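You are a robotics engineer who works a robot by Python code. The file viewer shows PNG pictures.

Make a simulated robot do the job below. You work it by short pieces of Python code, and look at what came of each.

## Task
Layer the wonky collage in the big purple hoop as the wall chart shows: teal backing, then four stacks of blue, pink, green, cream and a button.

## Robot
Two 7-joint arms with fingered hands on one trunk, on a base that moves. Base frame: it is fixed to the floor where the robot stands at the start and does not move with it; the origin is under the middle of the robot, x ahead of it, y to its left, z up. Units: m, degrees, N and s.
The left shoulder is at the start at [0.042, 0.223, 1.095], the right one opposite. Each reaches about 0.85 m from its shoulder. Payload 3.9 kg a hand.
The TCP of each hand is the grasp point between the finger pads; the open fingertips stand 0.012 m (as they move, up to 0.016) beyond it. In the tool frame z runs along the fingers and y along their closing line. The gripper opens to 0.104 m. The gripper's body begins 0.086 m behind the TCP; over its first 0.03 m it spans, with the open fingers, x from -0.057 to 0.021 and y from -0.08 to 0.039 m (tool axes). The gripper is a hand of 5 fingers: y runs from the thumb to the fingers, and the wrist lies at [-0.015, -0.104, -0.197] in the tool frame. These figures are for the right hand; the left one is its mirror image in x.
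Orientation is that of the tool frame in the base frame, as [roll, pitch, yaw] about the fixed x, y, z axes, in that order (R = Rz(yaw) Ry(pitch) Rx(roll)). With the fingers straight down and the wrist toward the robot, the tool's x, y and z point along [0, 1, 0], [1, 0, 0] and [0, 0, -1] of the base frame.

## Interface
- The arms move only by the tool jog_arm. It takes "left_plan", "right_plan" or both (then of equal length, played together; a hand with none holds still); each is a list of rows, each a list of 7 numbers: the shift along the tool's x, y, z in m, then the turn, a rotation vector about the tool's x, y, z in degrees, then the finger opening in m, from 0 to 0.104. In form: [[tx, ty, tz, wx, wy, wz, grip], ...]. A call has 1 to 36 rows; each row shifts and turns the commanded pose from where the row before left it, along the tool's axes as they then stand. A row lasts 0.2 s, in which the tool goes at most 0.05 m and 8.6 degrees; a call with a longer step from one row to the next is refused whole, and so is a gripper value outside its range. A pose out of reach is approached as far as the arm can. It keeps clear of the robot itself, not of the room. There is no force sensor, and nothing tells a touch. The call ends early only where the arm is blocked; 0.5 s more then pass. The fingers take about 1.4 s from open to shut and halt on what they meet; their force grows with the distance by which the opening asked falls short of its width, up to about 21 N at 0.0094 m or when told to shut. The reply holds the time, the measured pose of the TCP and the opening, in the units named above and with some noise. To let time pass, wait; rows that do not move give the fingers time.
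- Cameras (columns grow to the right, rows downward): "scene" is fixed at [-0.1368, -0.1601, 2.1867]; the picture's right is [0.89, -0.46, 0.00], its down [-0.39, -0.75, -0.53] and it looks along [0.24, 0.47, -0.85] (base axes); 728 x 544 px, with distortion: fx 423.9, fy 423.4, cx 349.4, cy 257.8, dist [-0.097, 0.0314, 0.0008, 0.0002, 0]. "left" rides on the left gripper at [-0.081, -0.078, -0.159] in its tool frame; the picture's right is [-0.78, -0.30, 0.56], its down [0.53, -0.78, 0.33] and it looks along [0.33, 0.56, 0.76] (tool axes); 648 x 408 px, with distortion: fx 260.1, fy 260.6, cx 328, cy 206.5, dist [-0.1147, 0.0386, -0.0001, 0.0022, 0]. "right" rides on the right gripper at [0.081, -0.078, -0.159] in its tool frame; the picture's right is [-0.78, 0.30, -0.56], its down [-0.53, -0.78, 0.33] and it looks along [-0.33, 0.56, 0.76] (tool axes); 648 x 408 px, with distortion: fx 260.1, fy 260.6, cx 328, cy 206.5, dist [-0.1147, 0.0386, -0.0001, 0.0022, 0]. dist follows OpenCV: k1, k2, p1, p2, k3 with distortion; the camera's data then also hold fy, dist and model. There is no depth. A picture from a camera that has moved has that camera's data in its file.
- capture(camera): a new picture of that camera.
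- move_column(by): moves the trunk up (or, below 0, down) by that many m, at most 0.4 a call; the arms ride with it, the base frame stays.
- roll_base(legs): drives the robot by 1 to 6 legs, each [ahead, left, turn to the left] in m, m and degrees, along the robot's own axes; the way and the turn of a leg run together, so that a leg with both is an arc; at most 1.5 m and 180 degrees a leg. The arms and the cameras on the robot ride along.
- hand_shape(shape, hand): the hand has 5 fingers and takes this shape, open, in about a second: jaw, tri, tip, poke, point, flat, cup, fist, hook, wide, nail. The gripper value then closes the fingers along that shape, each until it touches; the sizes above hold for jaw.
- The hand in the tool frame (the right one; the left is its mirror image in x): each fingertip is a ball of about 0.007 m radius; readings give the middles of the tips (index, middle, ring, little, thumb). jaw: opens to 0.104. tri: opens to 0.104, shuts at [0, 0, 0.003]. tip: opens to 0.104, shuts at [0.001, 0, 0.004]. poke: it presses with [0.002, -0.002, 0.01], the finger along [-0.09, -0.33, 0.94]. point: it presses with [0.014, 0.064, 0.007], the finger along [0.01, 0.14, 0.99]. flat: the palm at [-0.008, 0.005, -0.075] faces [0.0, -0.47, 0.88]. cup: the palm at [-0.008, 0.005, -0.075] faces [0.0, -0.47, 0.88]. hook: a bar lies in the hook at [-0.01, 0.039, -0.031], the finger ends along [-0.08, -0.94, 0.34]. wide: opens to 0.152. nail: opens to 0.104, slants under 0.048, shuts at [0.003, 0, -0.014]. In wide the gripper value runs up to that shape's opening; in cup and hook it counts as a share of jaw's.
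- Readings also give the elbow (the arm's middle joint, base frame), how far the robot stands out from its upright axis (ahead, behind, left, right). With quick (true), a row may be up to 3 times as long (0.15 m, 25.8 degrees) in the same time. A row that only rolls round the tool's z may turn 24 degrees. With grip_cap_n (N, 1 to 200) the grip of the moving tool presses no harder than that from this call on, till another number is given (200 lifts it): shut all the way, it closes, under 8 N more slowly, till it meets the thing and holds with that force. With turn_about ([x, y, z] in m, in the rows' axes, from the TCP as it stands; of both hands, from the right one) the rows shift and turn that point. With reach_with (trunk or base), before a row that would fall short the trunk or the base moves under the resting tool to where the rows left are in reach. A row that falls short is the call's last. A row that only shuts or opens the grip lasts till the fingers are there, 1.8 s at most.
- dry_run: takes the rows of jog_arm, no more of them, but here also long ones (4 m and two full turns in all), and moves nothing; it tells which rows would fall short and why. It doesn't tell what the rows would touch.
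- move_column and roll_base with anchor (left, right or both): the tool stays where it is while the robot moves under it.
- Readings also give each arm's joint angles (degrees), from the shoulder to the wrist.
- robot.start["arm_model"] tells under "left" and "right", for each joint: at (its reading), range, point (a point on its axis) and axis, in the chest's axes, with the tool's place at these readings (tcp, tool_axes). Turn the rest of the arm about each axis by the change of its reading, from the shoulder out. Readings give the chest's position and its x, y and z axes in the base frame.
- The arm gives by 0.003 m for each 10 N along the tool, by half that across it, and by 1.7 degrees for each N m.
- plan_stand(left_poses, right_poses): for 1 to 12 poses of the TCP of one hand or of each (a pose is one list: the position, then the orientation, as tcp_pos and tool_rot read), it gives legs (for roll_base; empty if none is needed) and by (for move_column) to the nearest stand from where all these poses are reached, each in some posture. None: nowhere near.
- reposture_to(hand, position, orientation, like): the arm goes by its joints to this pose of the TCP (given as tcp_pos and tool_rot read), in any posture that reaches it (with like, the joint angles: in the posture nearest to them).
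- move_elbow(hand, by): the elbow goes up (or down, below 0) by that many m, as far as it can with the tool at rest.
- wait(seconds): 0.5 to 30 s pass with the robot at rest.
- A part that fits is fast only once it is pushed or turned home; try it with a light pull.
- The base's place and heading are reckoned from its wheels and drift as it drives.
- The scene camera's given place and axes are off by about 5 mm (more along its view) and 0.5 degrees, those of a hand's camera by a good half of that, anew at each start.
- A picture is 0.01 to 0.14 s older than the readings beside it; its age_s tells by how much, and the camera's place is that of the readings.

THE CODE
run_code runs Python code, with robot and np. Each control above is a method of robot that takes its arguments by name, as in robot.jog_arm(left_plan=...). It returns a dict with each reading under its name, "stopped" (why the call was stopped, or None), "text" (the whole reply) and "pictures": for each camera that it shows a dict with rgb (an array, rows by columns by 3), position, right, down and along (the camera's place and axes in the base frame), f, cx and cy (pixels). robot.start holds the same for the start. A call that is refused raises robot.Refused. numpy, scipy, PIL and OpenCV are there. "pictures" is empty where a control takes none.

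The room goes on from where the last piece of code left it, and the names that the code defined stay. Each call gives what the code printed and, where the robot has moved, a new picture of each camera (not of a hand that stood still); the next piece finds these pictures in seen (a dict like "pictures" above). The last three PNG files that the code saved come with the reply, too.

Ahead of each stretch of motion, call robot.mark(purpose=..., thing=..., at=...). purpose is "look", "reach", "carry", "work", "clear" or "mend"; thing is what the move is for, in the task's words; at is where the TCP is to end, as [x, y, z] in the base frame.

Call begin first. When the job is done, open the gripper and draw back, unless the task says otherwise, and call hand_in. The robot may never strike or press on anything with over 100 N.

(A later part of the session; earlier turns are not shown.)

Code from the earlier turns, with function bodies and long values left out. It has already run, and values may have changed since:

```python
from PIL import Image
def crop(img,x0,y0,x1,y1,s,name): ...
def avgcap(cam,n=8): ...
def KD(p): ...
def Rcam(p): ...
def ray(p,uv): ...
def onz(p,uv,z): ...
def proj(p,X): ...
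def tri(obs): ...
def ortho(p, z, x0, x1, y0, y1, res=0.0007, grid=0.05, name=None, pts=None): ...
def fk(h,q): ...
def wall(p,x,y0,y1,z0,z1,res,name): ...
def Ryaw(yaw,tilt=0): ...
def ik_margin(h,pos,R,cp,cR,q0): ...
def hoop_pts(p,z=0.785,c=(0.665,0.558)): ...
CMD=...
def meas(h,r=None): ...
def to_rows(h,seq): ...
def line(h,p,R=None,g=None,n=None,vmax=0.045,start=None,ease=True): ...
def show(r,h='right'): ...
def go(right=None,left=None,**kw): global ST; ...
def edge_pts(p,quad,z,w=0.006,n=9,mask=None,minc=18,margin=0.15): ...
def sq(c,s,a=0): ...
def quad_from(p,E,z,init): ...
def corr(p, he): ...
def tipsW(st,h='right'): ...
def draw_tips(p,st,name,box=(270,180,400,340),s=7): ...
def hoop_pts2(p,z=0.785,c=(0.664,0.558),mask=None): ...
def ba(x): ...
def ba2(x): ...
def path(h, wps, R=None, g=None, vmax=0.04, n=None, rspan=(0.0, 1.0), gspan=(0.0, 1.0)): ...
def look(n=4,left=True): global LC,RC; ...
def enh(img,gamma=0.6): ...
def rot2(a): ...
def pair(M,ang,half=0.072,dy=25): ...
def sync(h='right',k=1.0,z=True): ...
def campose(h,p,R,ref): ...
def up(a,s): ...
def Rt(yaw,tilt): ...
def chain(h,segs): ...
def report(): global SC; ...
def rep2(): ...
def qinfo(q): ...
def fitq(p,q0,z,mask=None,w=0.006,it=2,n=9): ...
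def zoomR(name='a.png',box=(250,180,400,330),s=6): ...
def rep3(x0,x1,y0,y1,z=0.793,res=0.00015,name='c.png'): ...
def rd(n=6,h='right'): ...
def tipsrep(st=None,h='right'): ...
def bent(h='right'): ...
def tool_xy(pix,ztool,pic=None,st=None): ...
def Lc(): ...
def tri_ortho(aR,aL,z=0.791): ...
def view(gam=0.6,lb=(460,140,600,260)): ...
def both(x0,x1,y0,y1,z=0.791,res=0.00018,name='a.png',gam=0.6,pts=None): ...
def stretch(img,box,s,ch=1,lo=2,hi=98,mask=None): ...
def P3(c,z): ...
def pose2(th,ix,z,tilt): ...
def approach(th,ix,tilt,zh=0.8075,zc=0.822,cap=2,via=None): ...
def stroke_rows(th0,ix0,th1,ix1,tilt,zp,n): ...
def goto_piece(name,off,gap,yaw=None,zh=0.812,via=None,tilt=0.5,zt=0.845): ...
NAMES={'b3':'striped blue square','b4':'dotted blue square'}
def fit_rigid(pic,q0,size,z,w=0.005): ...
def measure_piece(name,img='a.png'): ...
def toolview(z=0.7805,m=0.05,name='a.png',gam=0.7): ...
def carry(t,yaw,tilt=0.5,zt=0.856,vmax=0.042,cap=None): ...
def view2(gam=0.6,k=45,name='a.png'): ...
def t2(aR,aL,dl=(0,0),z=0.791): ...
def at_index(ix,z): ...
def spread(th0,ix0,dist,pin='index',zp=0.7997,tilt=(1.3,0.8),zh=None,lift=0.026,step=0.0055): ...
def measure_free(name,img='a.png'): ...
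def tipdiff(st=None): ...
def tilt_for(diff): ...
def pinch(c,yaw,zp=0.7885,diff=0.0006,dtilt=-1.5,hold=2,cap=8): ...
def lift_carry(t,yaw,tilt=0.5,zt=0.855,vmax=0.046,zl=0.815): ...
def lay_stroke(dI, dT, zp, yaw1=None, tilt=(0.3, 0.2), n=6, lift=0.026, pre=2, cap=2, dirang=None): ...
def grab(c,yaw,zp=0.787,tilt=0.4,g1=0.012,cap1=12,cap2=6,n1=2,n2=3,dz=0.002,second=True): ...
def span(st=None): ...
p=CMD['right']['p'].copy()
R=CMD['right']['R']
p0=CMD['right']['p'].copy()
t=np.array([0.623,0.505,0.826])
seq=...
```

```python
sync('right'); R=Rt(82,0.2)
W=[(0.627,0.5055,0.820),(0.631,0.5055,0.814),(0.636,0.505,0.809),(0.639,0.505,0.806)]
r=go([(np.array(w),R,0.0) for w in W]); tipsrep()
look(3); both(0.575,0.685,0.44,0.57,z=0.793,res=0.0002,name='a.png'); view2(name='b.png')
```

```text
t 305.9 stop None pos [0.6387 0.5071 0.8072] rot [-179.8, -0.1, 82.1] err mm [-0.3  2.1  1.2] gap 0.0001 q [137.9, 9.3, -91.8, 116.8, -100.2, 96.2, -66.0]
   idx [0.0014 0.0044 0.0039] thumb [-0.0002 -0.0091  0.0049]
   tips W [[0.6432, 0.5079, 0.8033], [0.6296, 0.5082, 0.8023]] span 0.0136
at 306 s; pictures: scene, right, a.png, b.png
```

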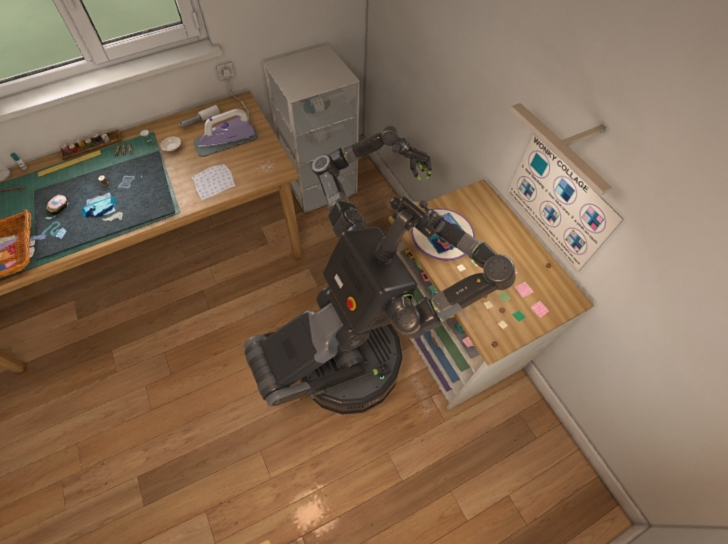

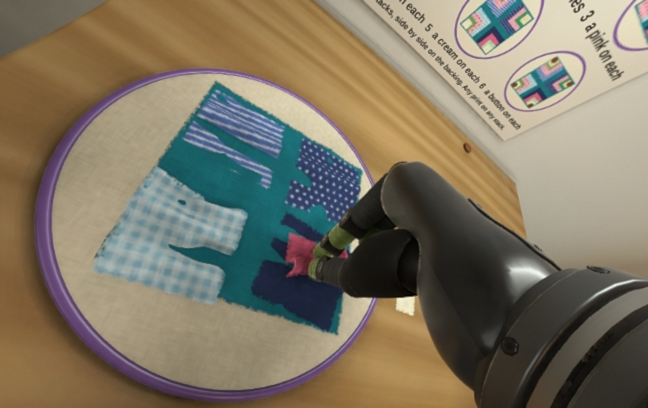

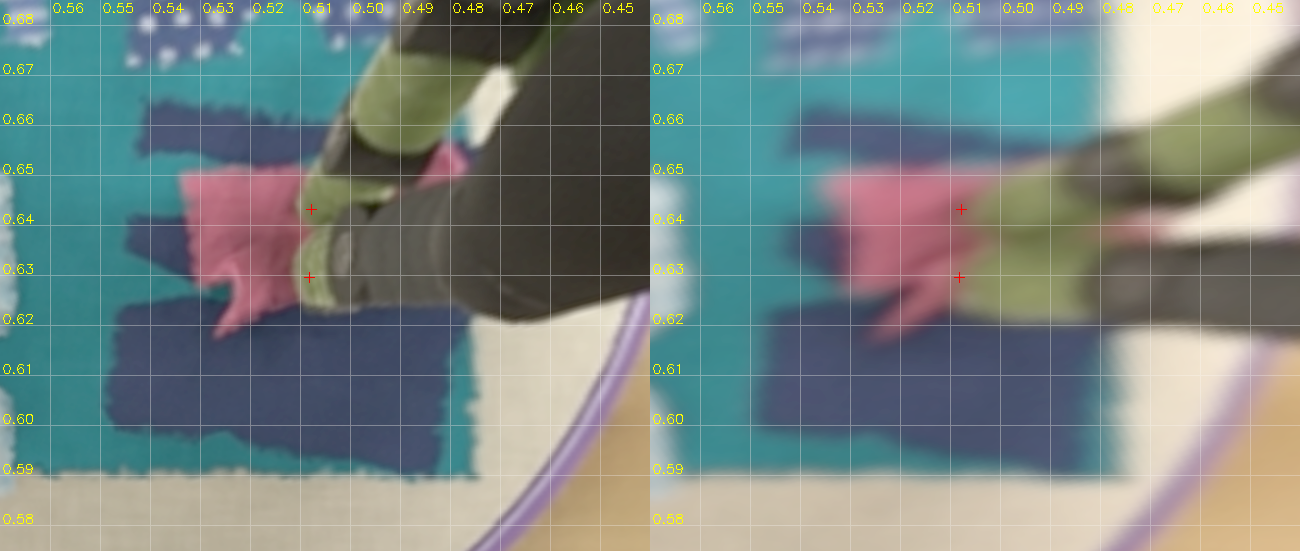

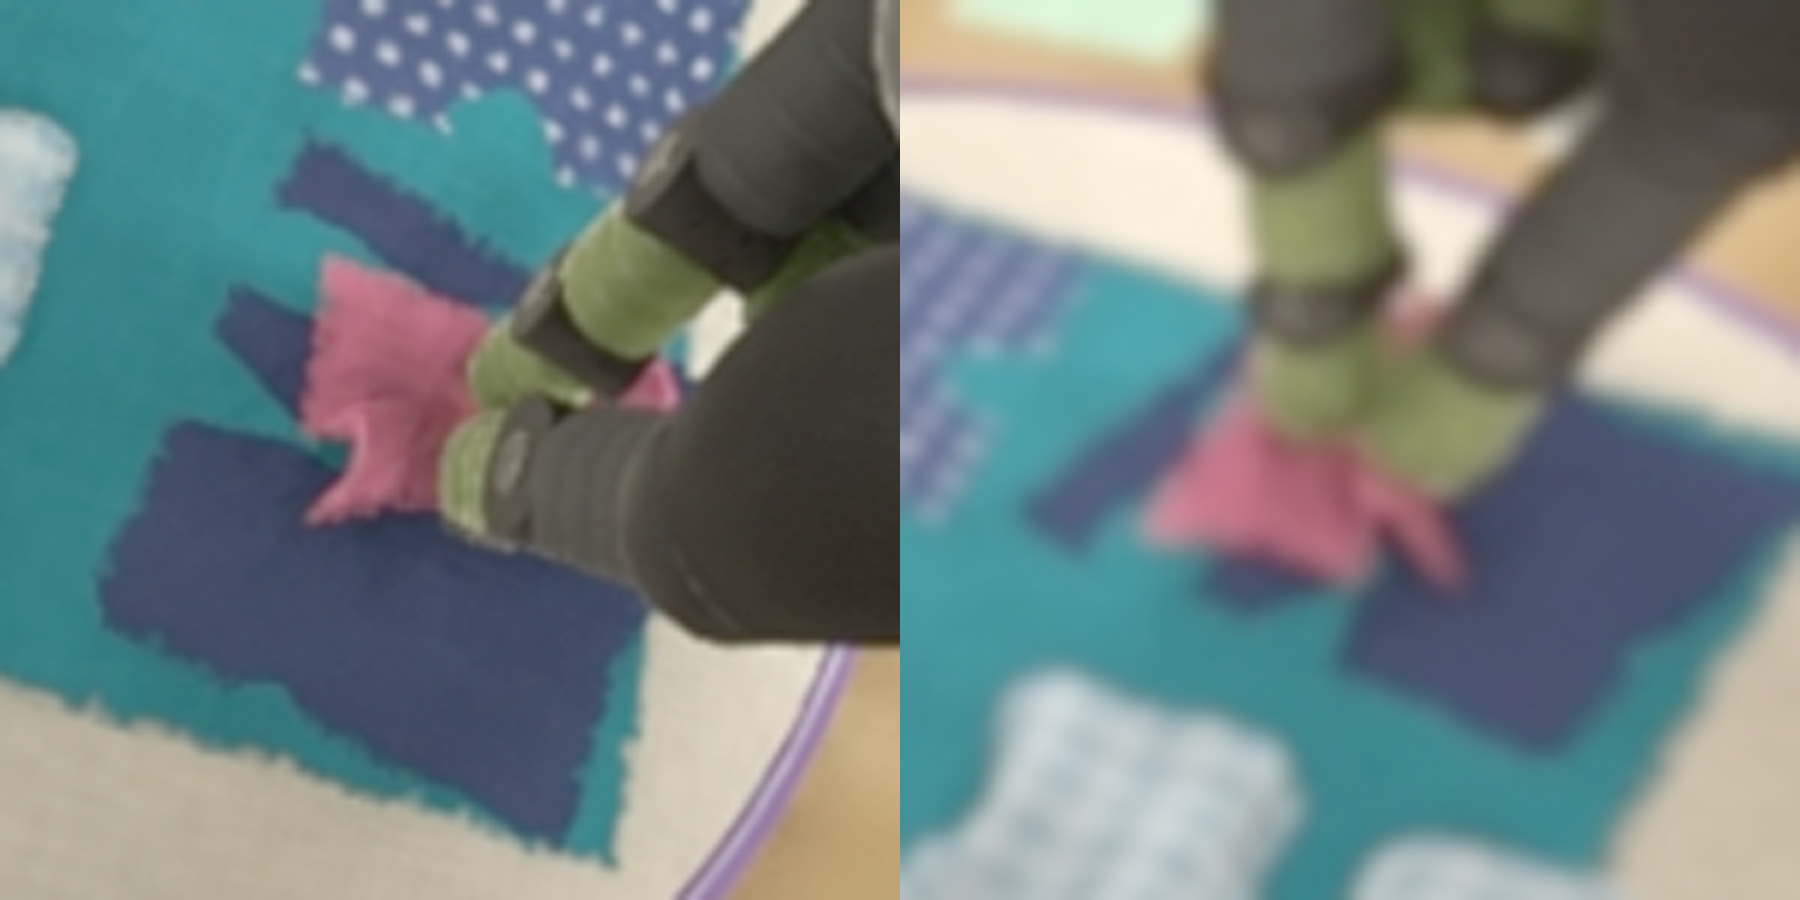

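```python
robot.mark(purpose='work',thing=NAMES['p1'],at=[0.619,0.509,0.800])
lay_stroke(-0.004,-0.032,0.8003,yaw1=83,tilt=(0.2,0.2),n=6,dirang=-7)
look(5); both(0.575,0.685,0.44,0.57,z=0.793,res=0.0002,name='a.png'); view2(name='b.png')
```

```text
t 308.7 stop None pos [0.6205 0.5081 0.8271] rot [-180.0, 0.0, 82.8] err mm [-0.3 -1.2  0.8] gap 0.0284 q [140.8, 8.9, -89.4, 117.8, -96.4, 97.4, -65.3]
   idx [0.0002 0.0216 0.0039] thumb [ 0.     -0.0231  0.0032]
   tips W [[0.642, 0.5056, 0.8232], [0.5976, 0.511, 0.8239]] span 0.0447
at 309 s; pictures: scene, right, a.png, b.png
```

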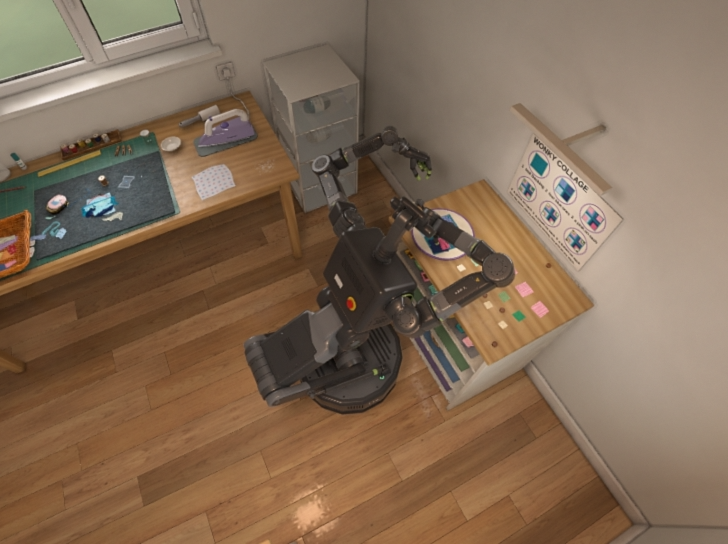

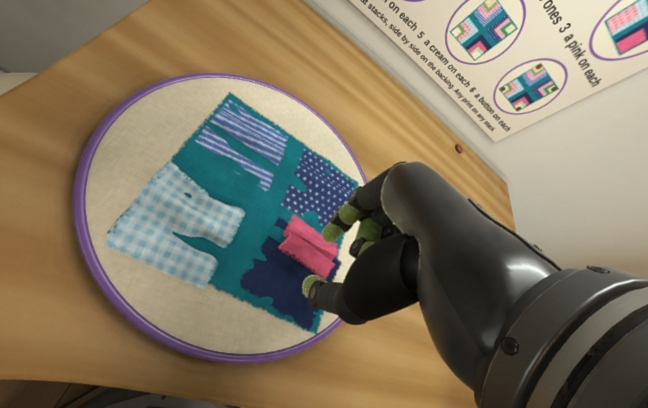

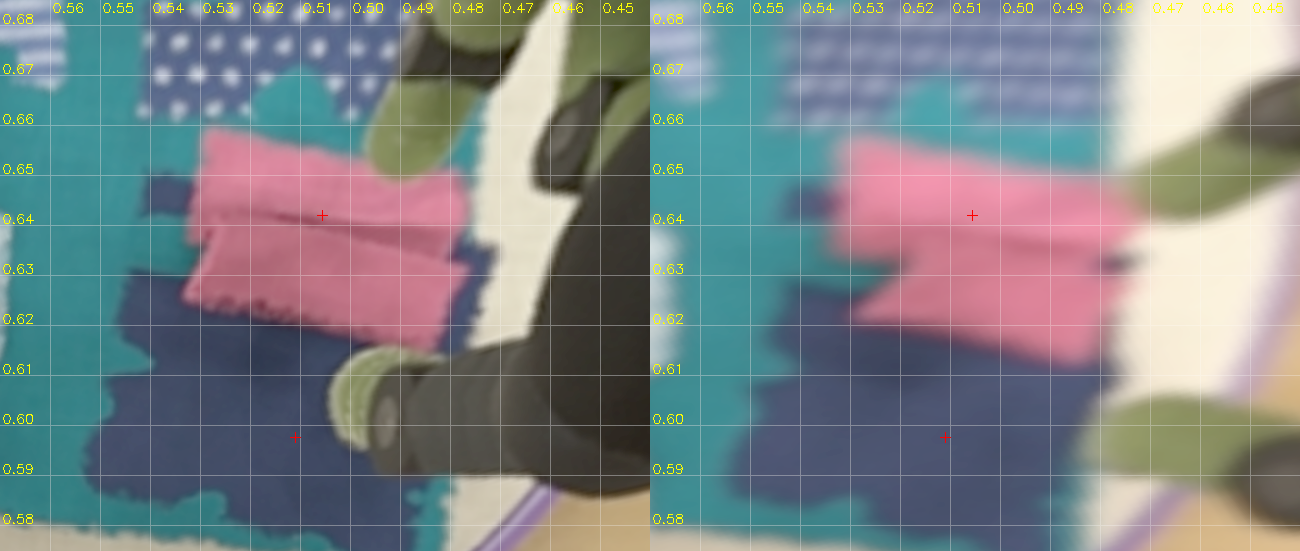

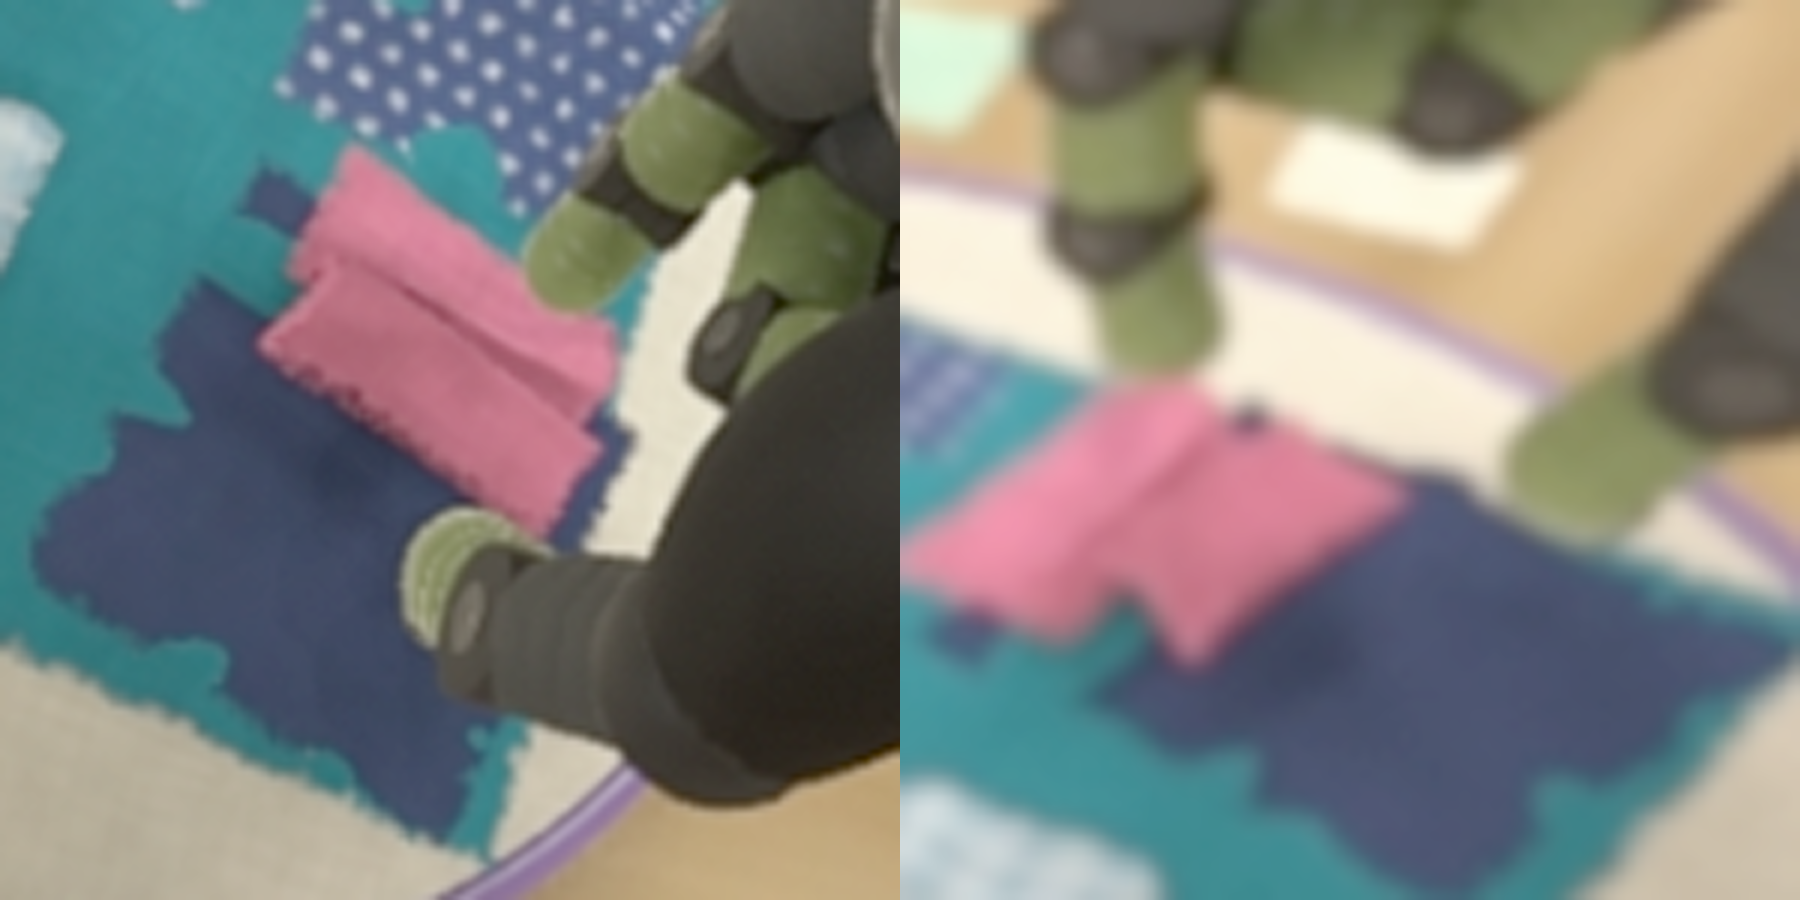

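```python
look(12)
a=ortho(RC,0.792,0.555,0.765,0.455,0.665,res=0.00024,grid=0.01); b=ortho(Lc(),0.792,0.555,0.765,0.455,0.665,res=0.00024,grid=0.01)
Image.fromarray(enh(np.hstack([a,b]),0.65)).save('a.png')
both(0.605,0.665,0.465,0.545,z=0.793,res=0.00009,name='b.png',gam=0.8)
S=avgcap('scene',6)
Image.fromarray(enh(ortho(S,0.78,0.35,1.05,-0.1,0.85,res=0.0008,grid=0.05),0.7)).save('c.png')
print(RC['position'],Lc()['position'])
```

```text
[0.55492675 0.59914326 0.98576922] [0.5851 0.8392 1.0379]
at 309 s; pictures: a.png, b.png, c.png
```

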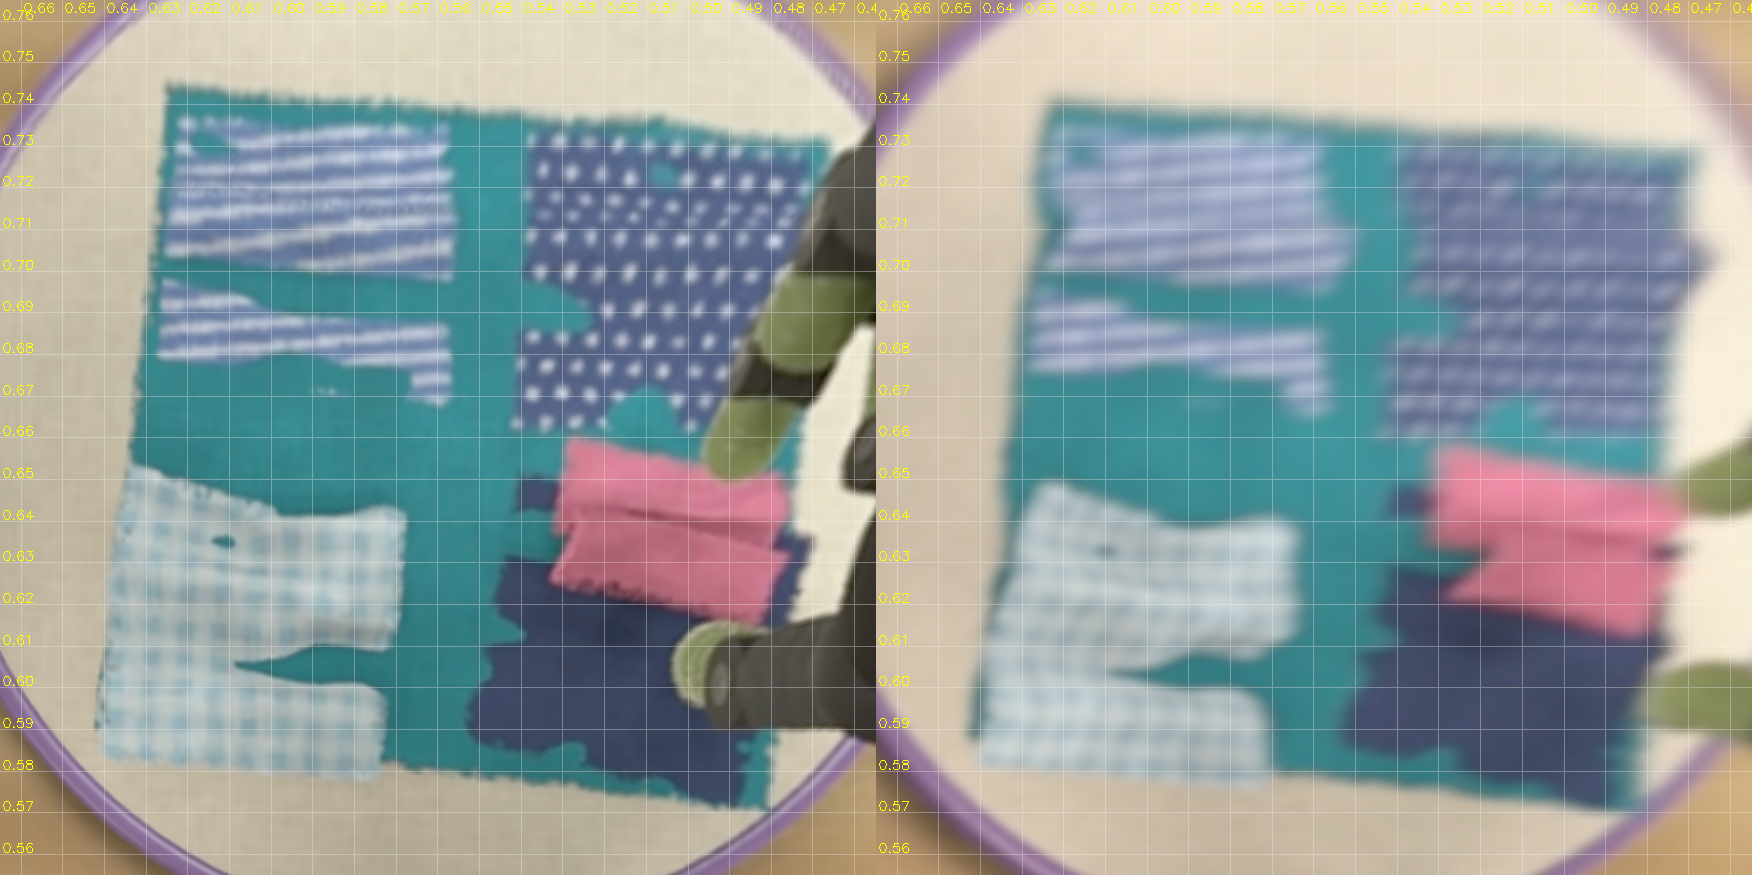

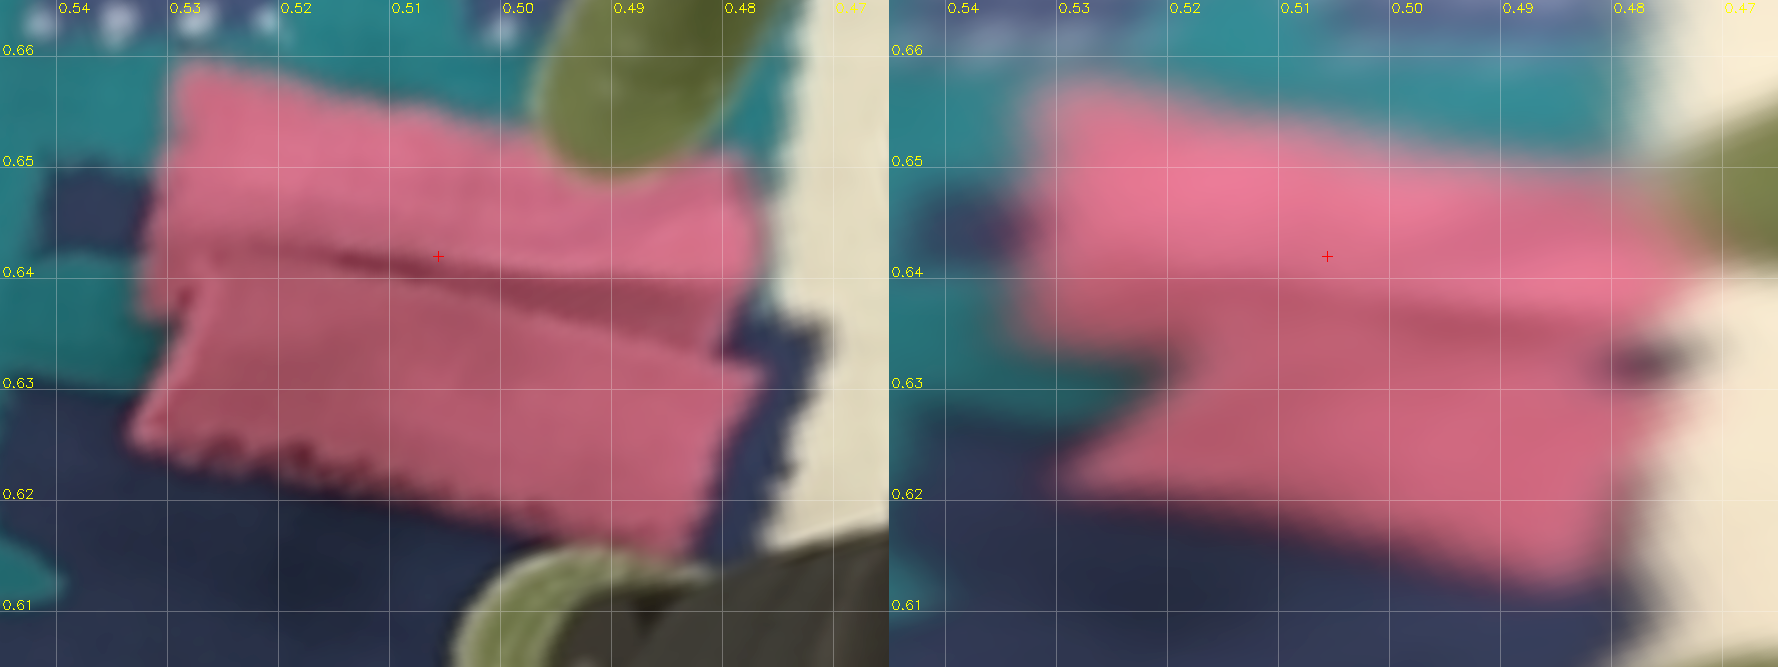

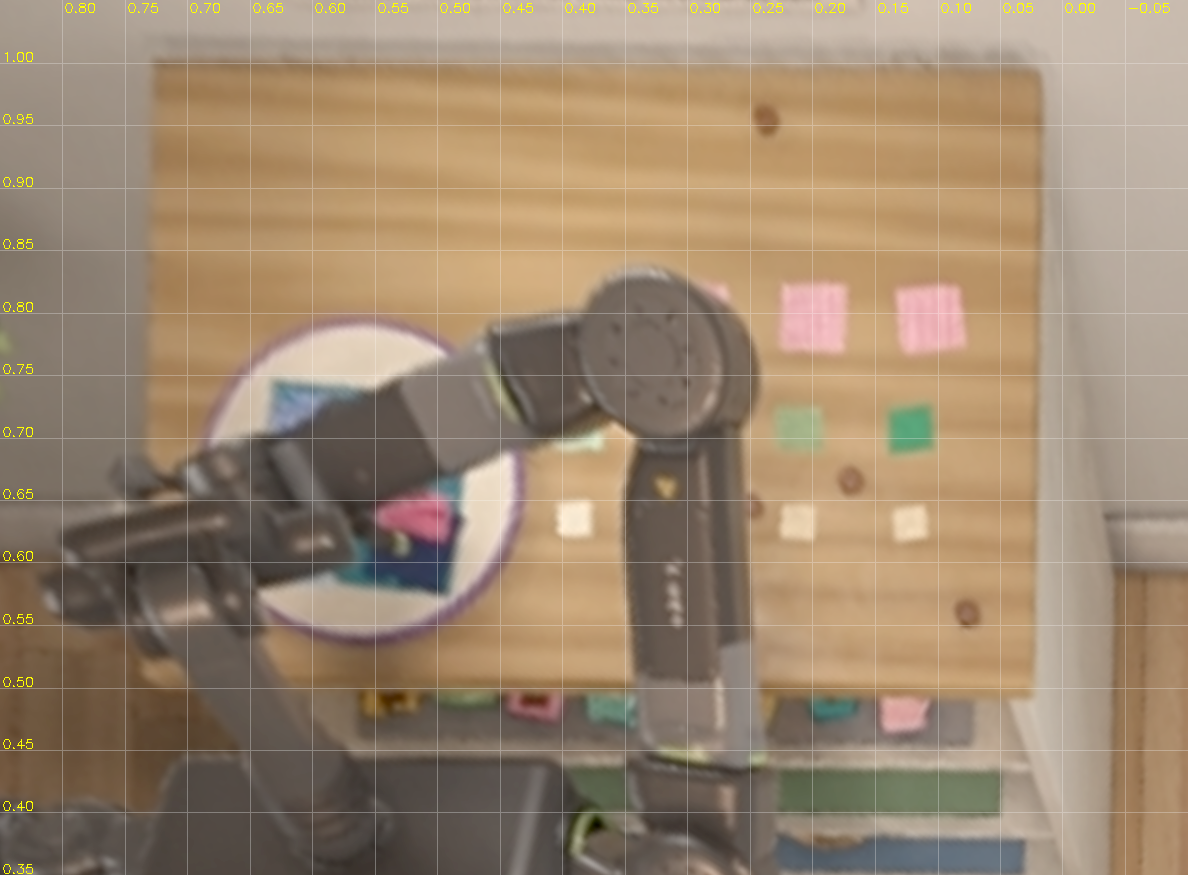

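```python
robot.mark(purpose='mend',thing=NAMES['p1'],at=[0.633,0.506,0.806])
sync('right')
approach((0.6228,0.5080),(0.6428,0.5040),0.2,zh=0.8065,zc=0.820,cap=8)
look(4); both(0.595,0.665,0.465,0.545,z=0.793,res=0.0001,name='a.png',gam=0.8); view2(name='b.png')
```

```text
t 310.0 stop None pos [0.633  0.5061 0.8054] rot [-179.7, 0.3, 78.7] err mm [ 0.2  0.1 -1.1] gap 0.0051 q [139.0, 7.9, -92.2, 116.5, -98.2, 97.6, -62.1]
   idx [0.0007 0.0113 0.0045] thumb [ 0.0003 -0.0105  0.0033]
   tips W [[0.6442, 0.5046, 0.8008], [0.6227, 0.5084, 0.8022]] span 0.0218
at 310 s; pictures: scene, right, a.png, b.png
```

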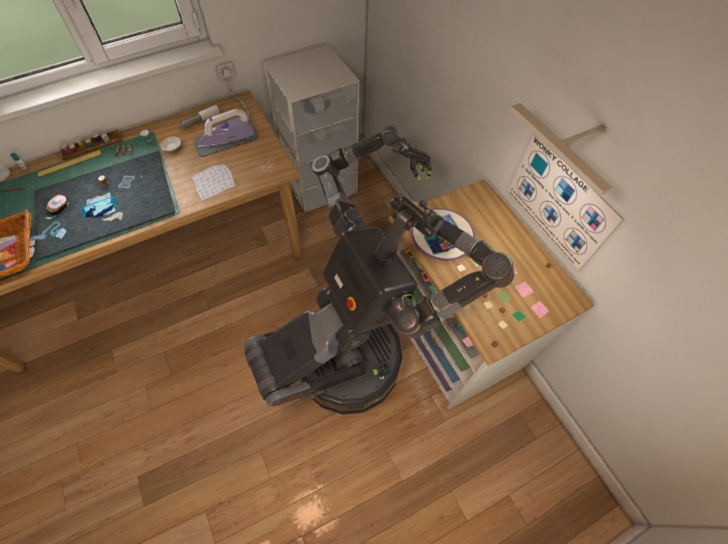

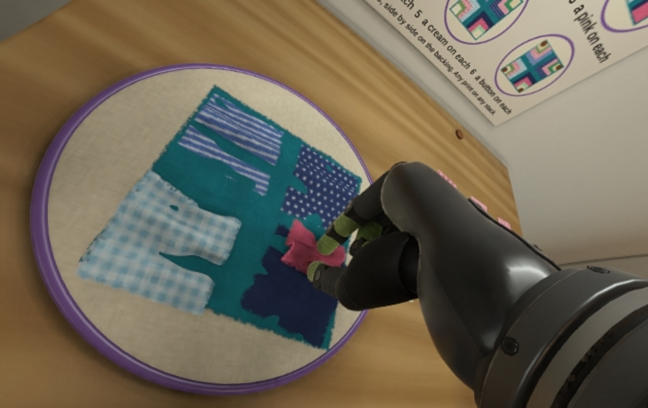

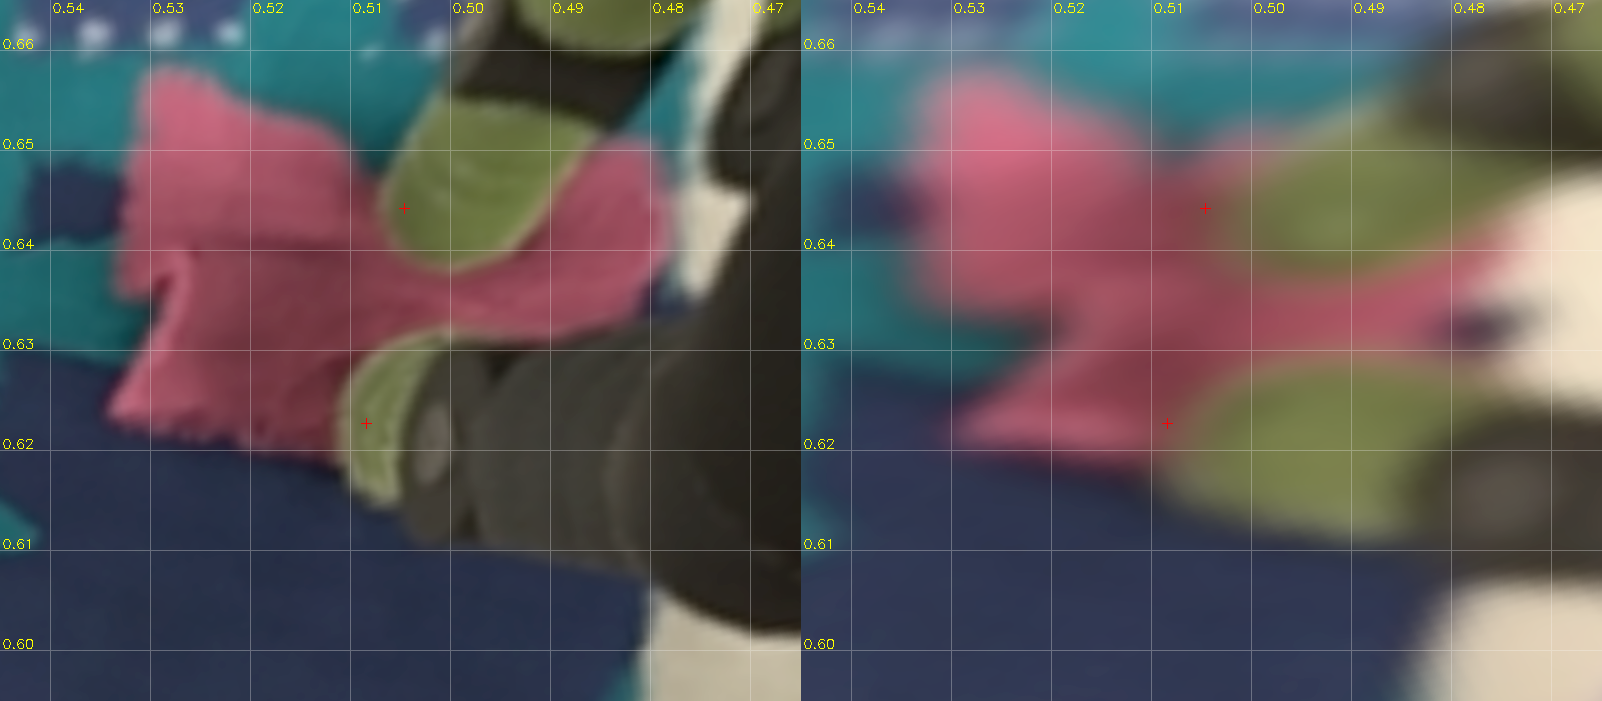

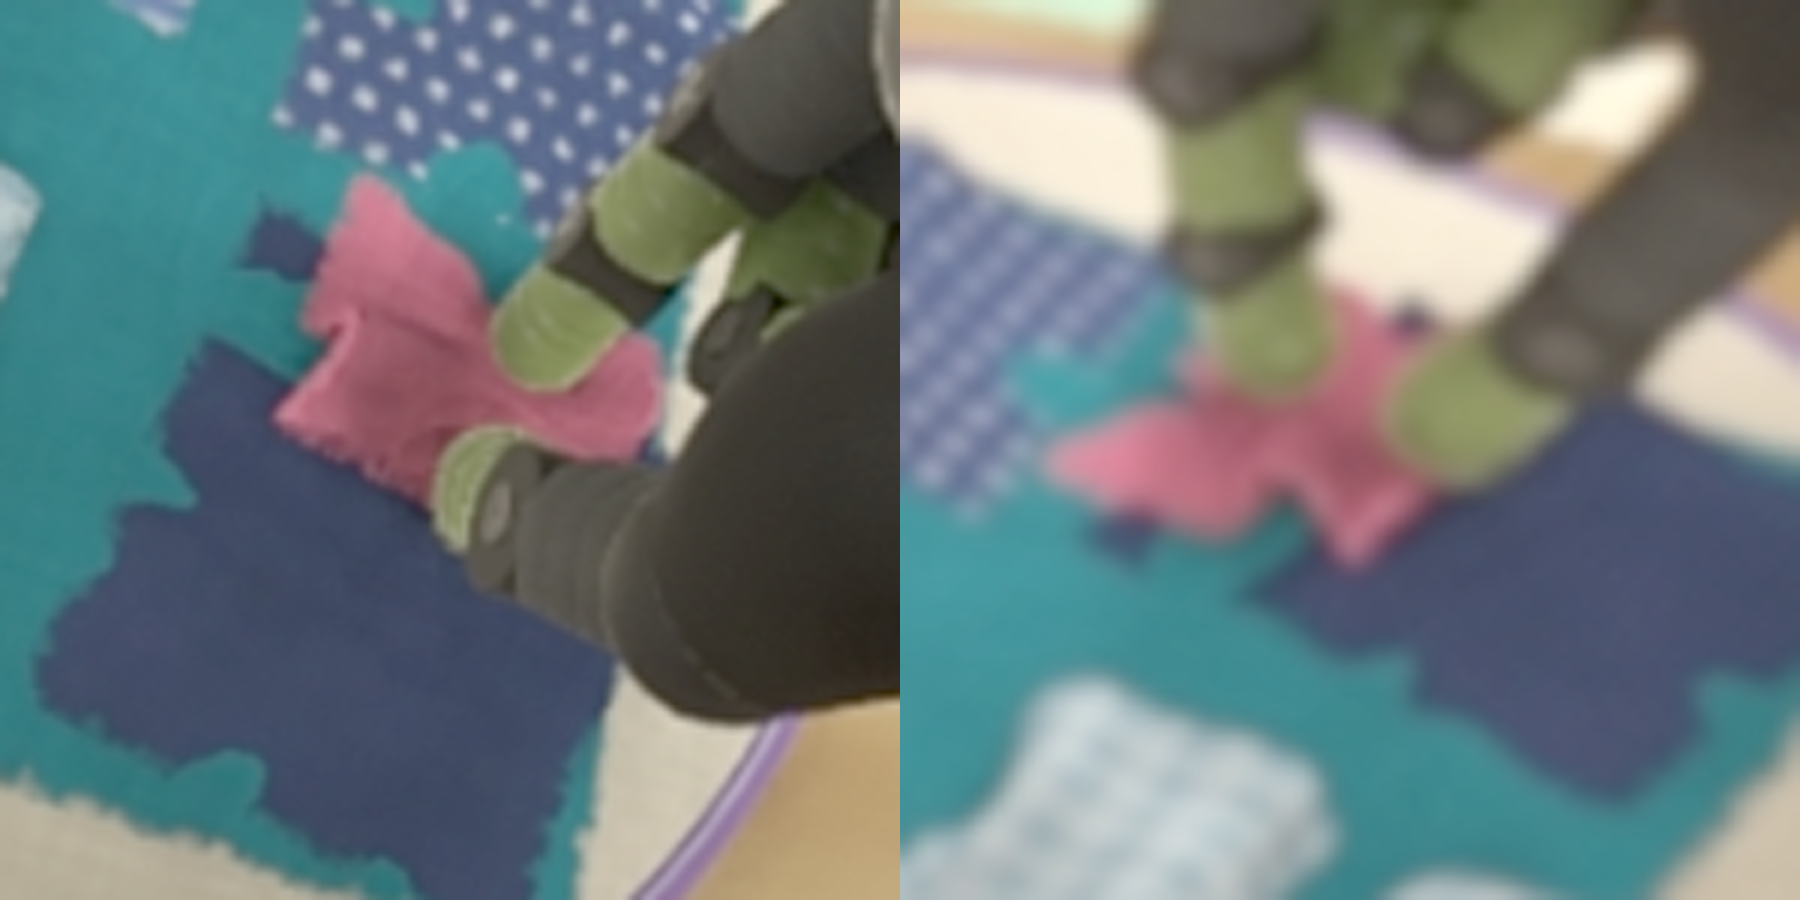

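```python
sync('right'); p=CMD['right']['p'].copy(); R=CMD['right']['R']; g=CMD['right']['g']
R=Rt(78.7,-1.5)
d=np.array([-0.0225,0.001,0]); 
seq=[(P3(p+d*s,0.8064),R,g) for s in (0.08,0.3,0.55,0.8,0.95,1.0)]
r=go(seq); tipsrep()
look(4); both(0.565,0.665,0.465,0.565,z=0.793,res=0.00012,name='a.png',gam=0.8); view2(name='b.png')
```

```text
t 311.5 stop None pos [0.6105 0.5067 0.8059] rot [178.6, -0.2, 78.7] err mm [ 0.  -0.4 -0.5] gap 0.0051 q [140.1, 6.3, -91.2, 120.3, -97.5, 99.4, -56.9]
   idx [0.0007 0.0113 0.0045] thumb [ 0.0003 -0.0105  0.0033]
   tips W [[0.6218, 0.5052, 0.8017], [0.6003, 0.509, 0.8023]] span 0.0218
at 312 s; pictures: scene, right, a.png, b.png
```

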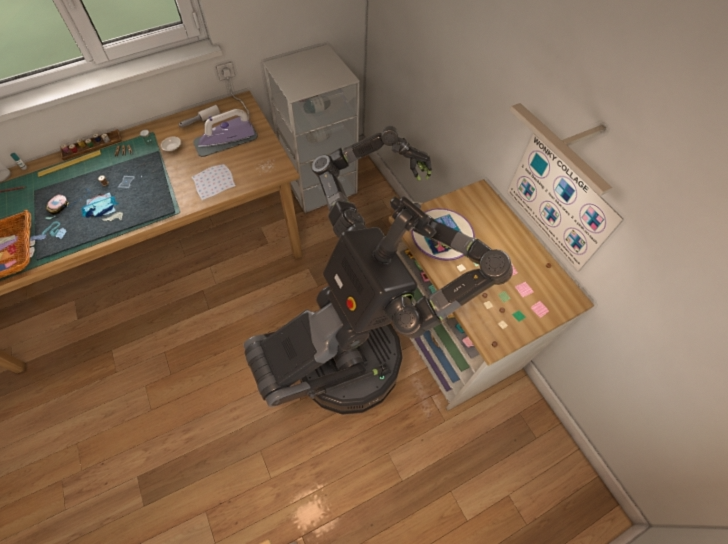

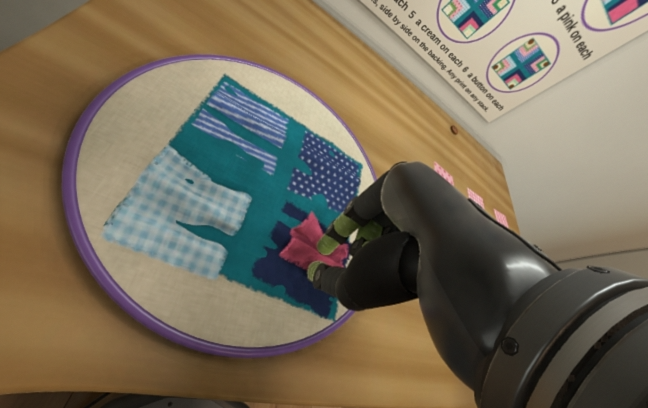

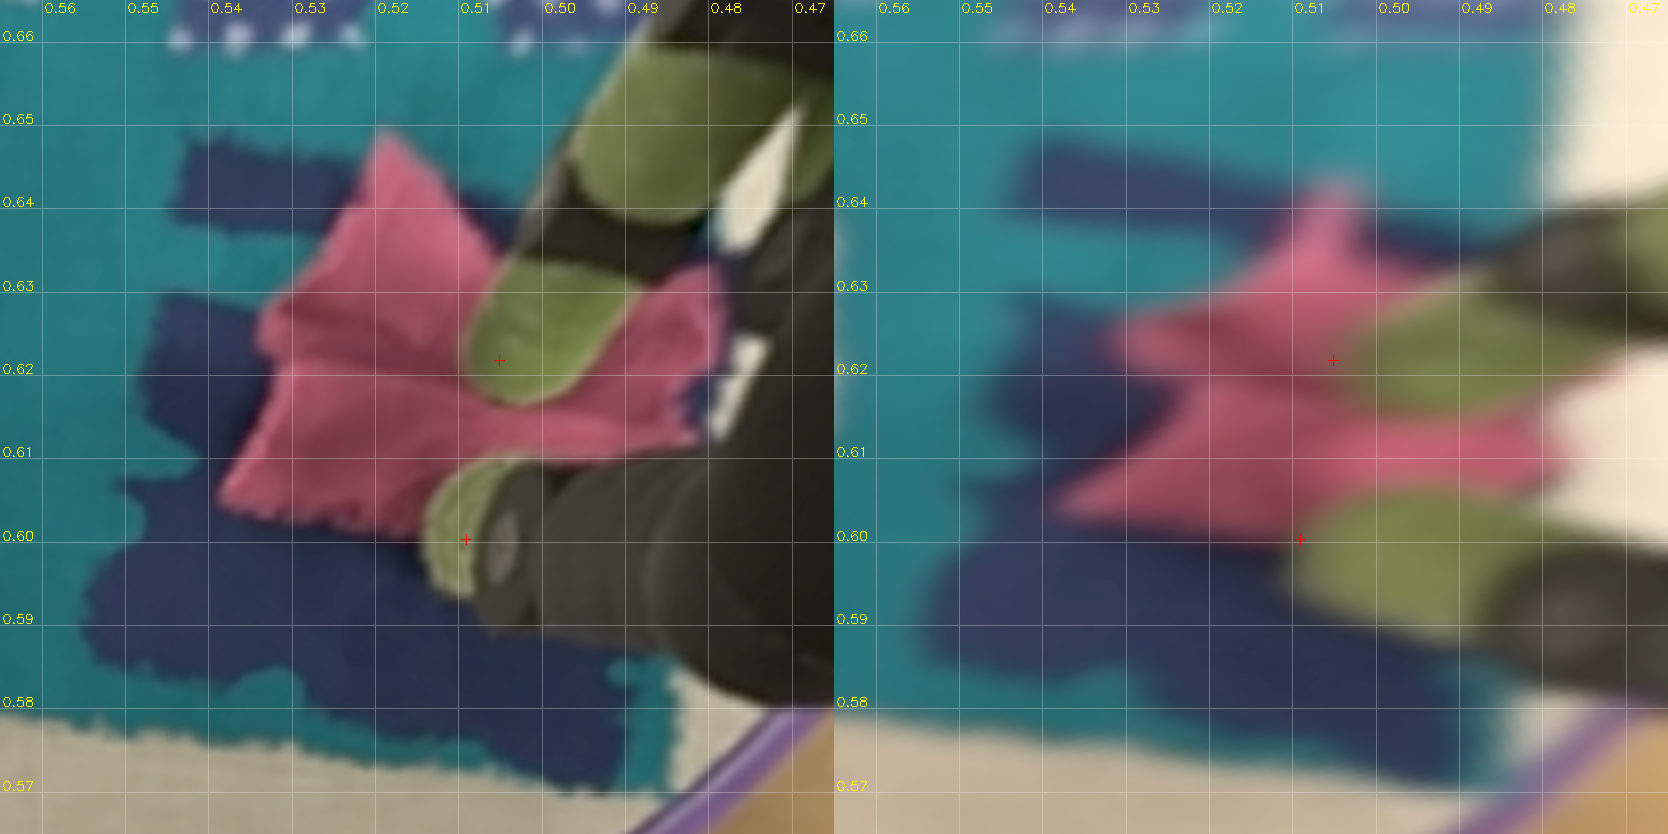

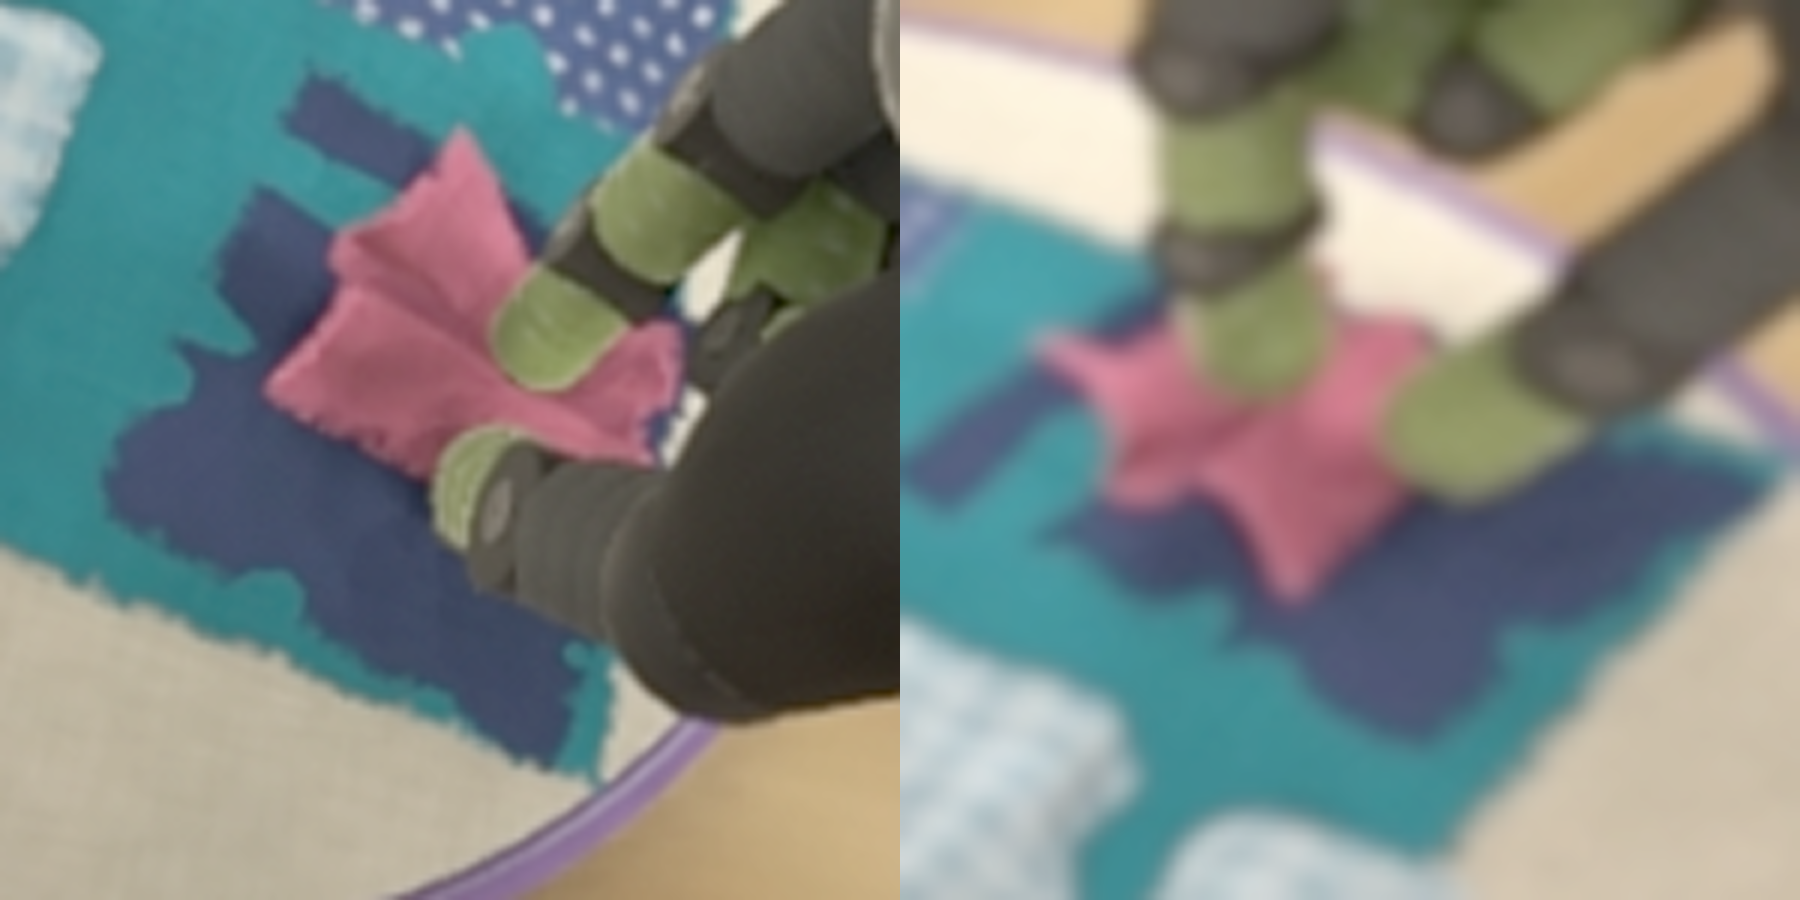

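```python
sync('right'); p=CMD['right']['p'].copy(); g0=CMD['right']['g']; yaw=79
u=np.array([np.cos(np.radians(-11)),np.sin(np.radians(-11)),0]); q=p+u*0.0035
robot.mark(purpose='work',thing=NAMES['p1'],at=[0.616,0.506,0.801])
seq=[(P3(p+u*0.001,0.8095),Rt(yaw,-0.5),g0),(P3(q,0.8085),Rt(yaw,0.3),g0),(P3(q,0.804),Rt(yaw,0.3),g0),(P3(q,0.801),Rt(yaw,0.3),g0),(P3(q,0.801),Rt(yaw,0.3),g0)]
n=5
for i in range(1,n+1):
    s=i/n; seq.append((P3(q,0.801)-u*0.00875*s+np.array([0.010,0.001,0])*s,Rt(yaw,0.3+0.3*s),g0+0.0175*s))
p1,R1,g1=seq[-1]
seq+=[(p1+[0,0,dz],R1,g1) for dz in (0.004,0.014,0.026)]
r=go(seq,grip_cap_n=2); tipsrep()
look(5); both(0.565,0.675,0.46,0.565,z=0.793,res=0.00013,name='a.png',gam=0.8); view2(name='b.png')
```

```text
t 314.6 stop None pos [0.6144 0.5101 0.8262] rot [-179.4, 0.1, 78.7] err mm [-0.9  1.4 -0.8] gap 0.0249 q [141.0, 7.0, -88.7, 116.8, -94.3, 100.0, -61.2]
   idx [0.0001 0.0206 0.0037] thumb [-0.0003 -0.0187  0.003 ]
   tips W [[0.6346, 0.5062, 0.8223], [0.596, 0.5135, 0.8234]] span 0.0393
at 315 s; pictures: scene, right, a.png, b.png
```

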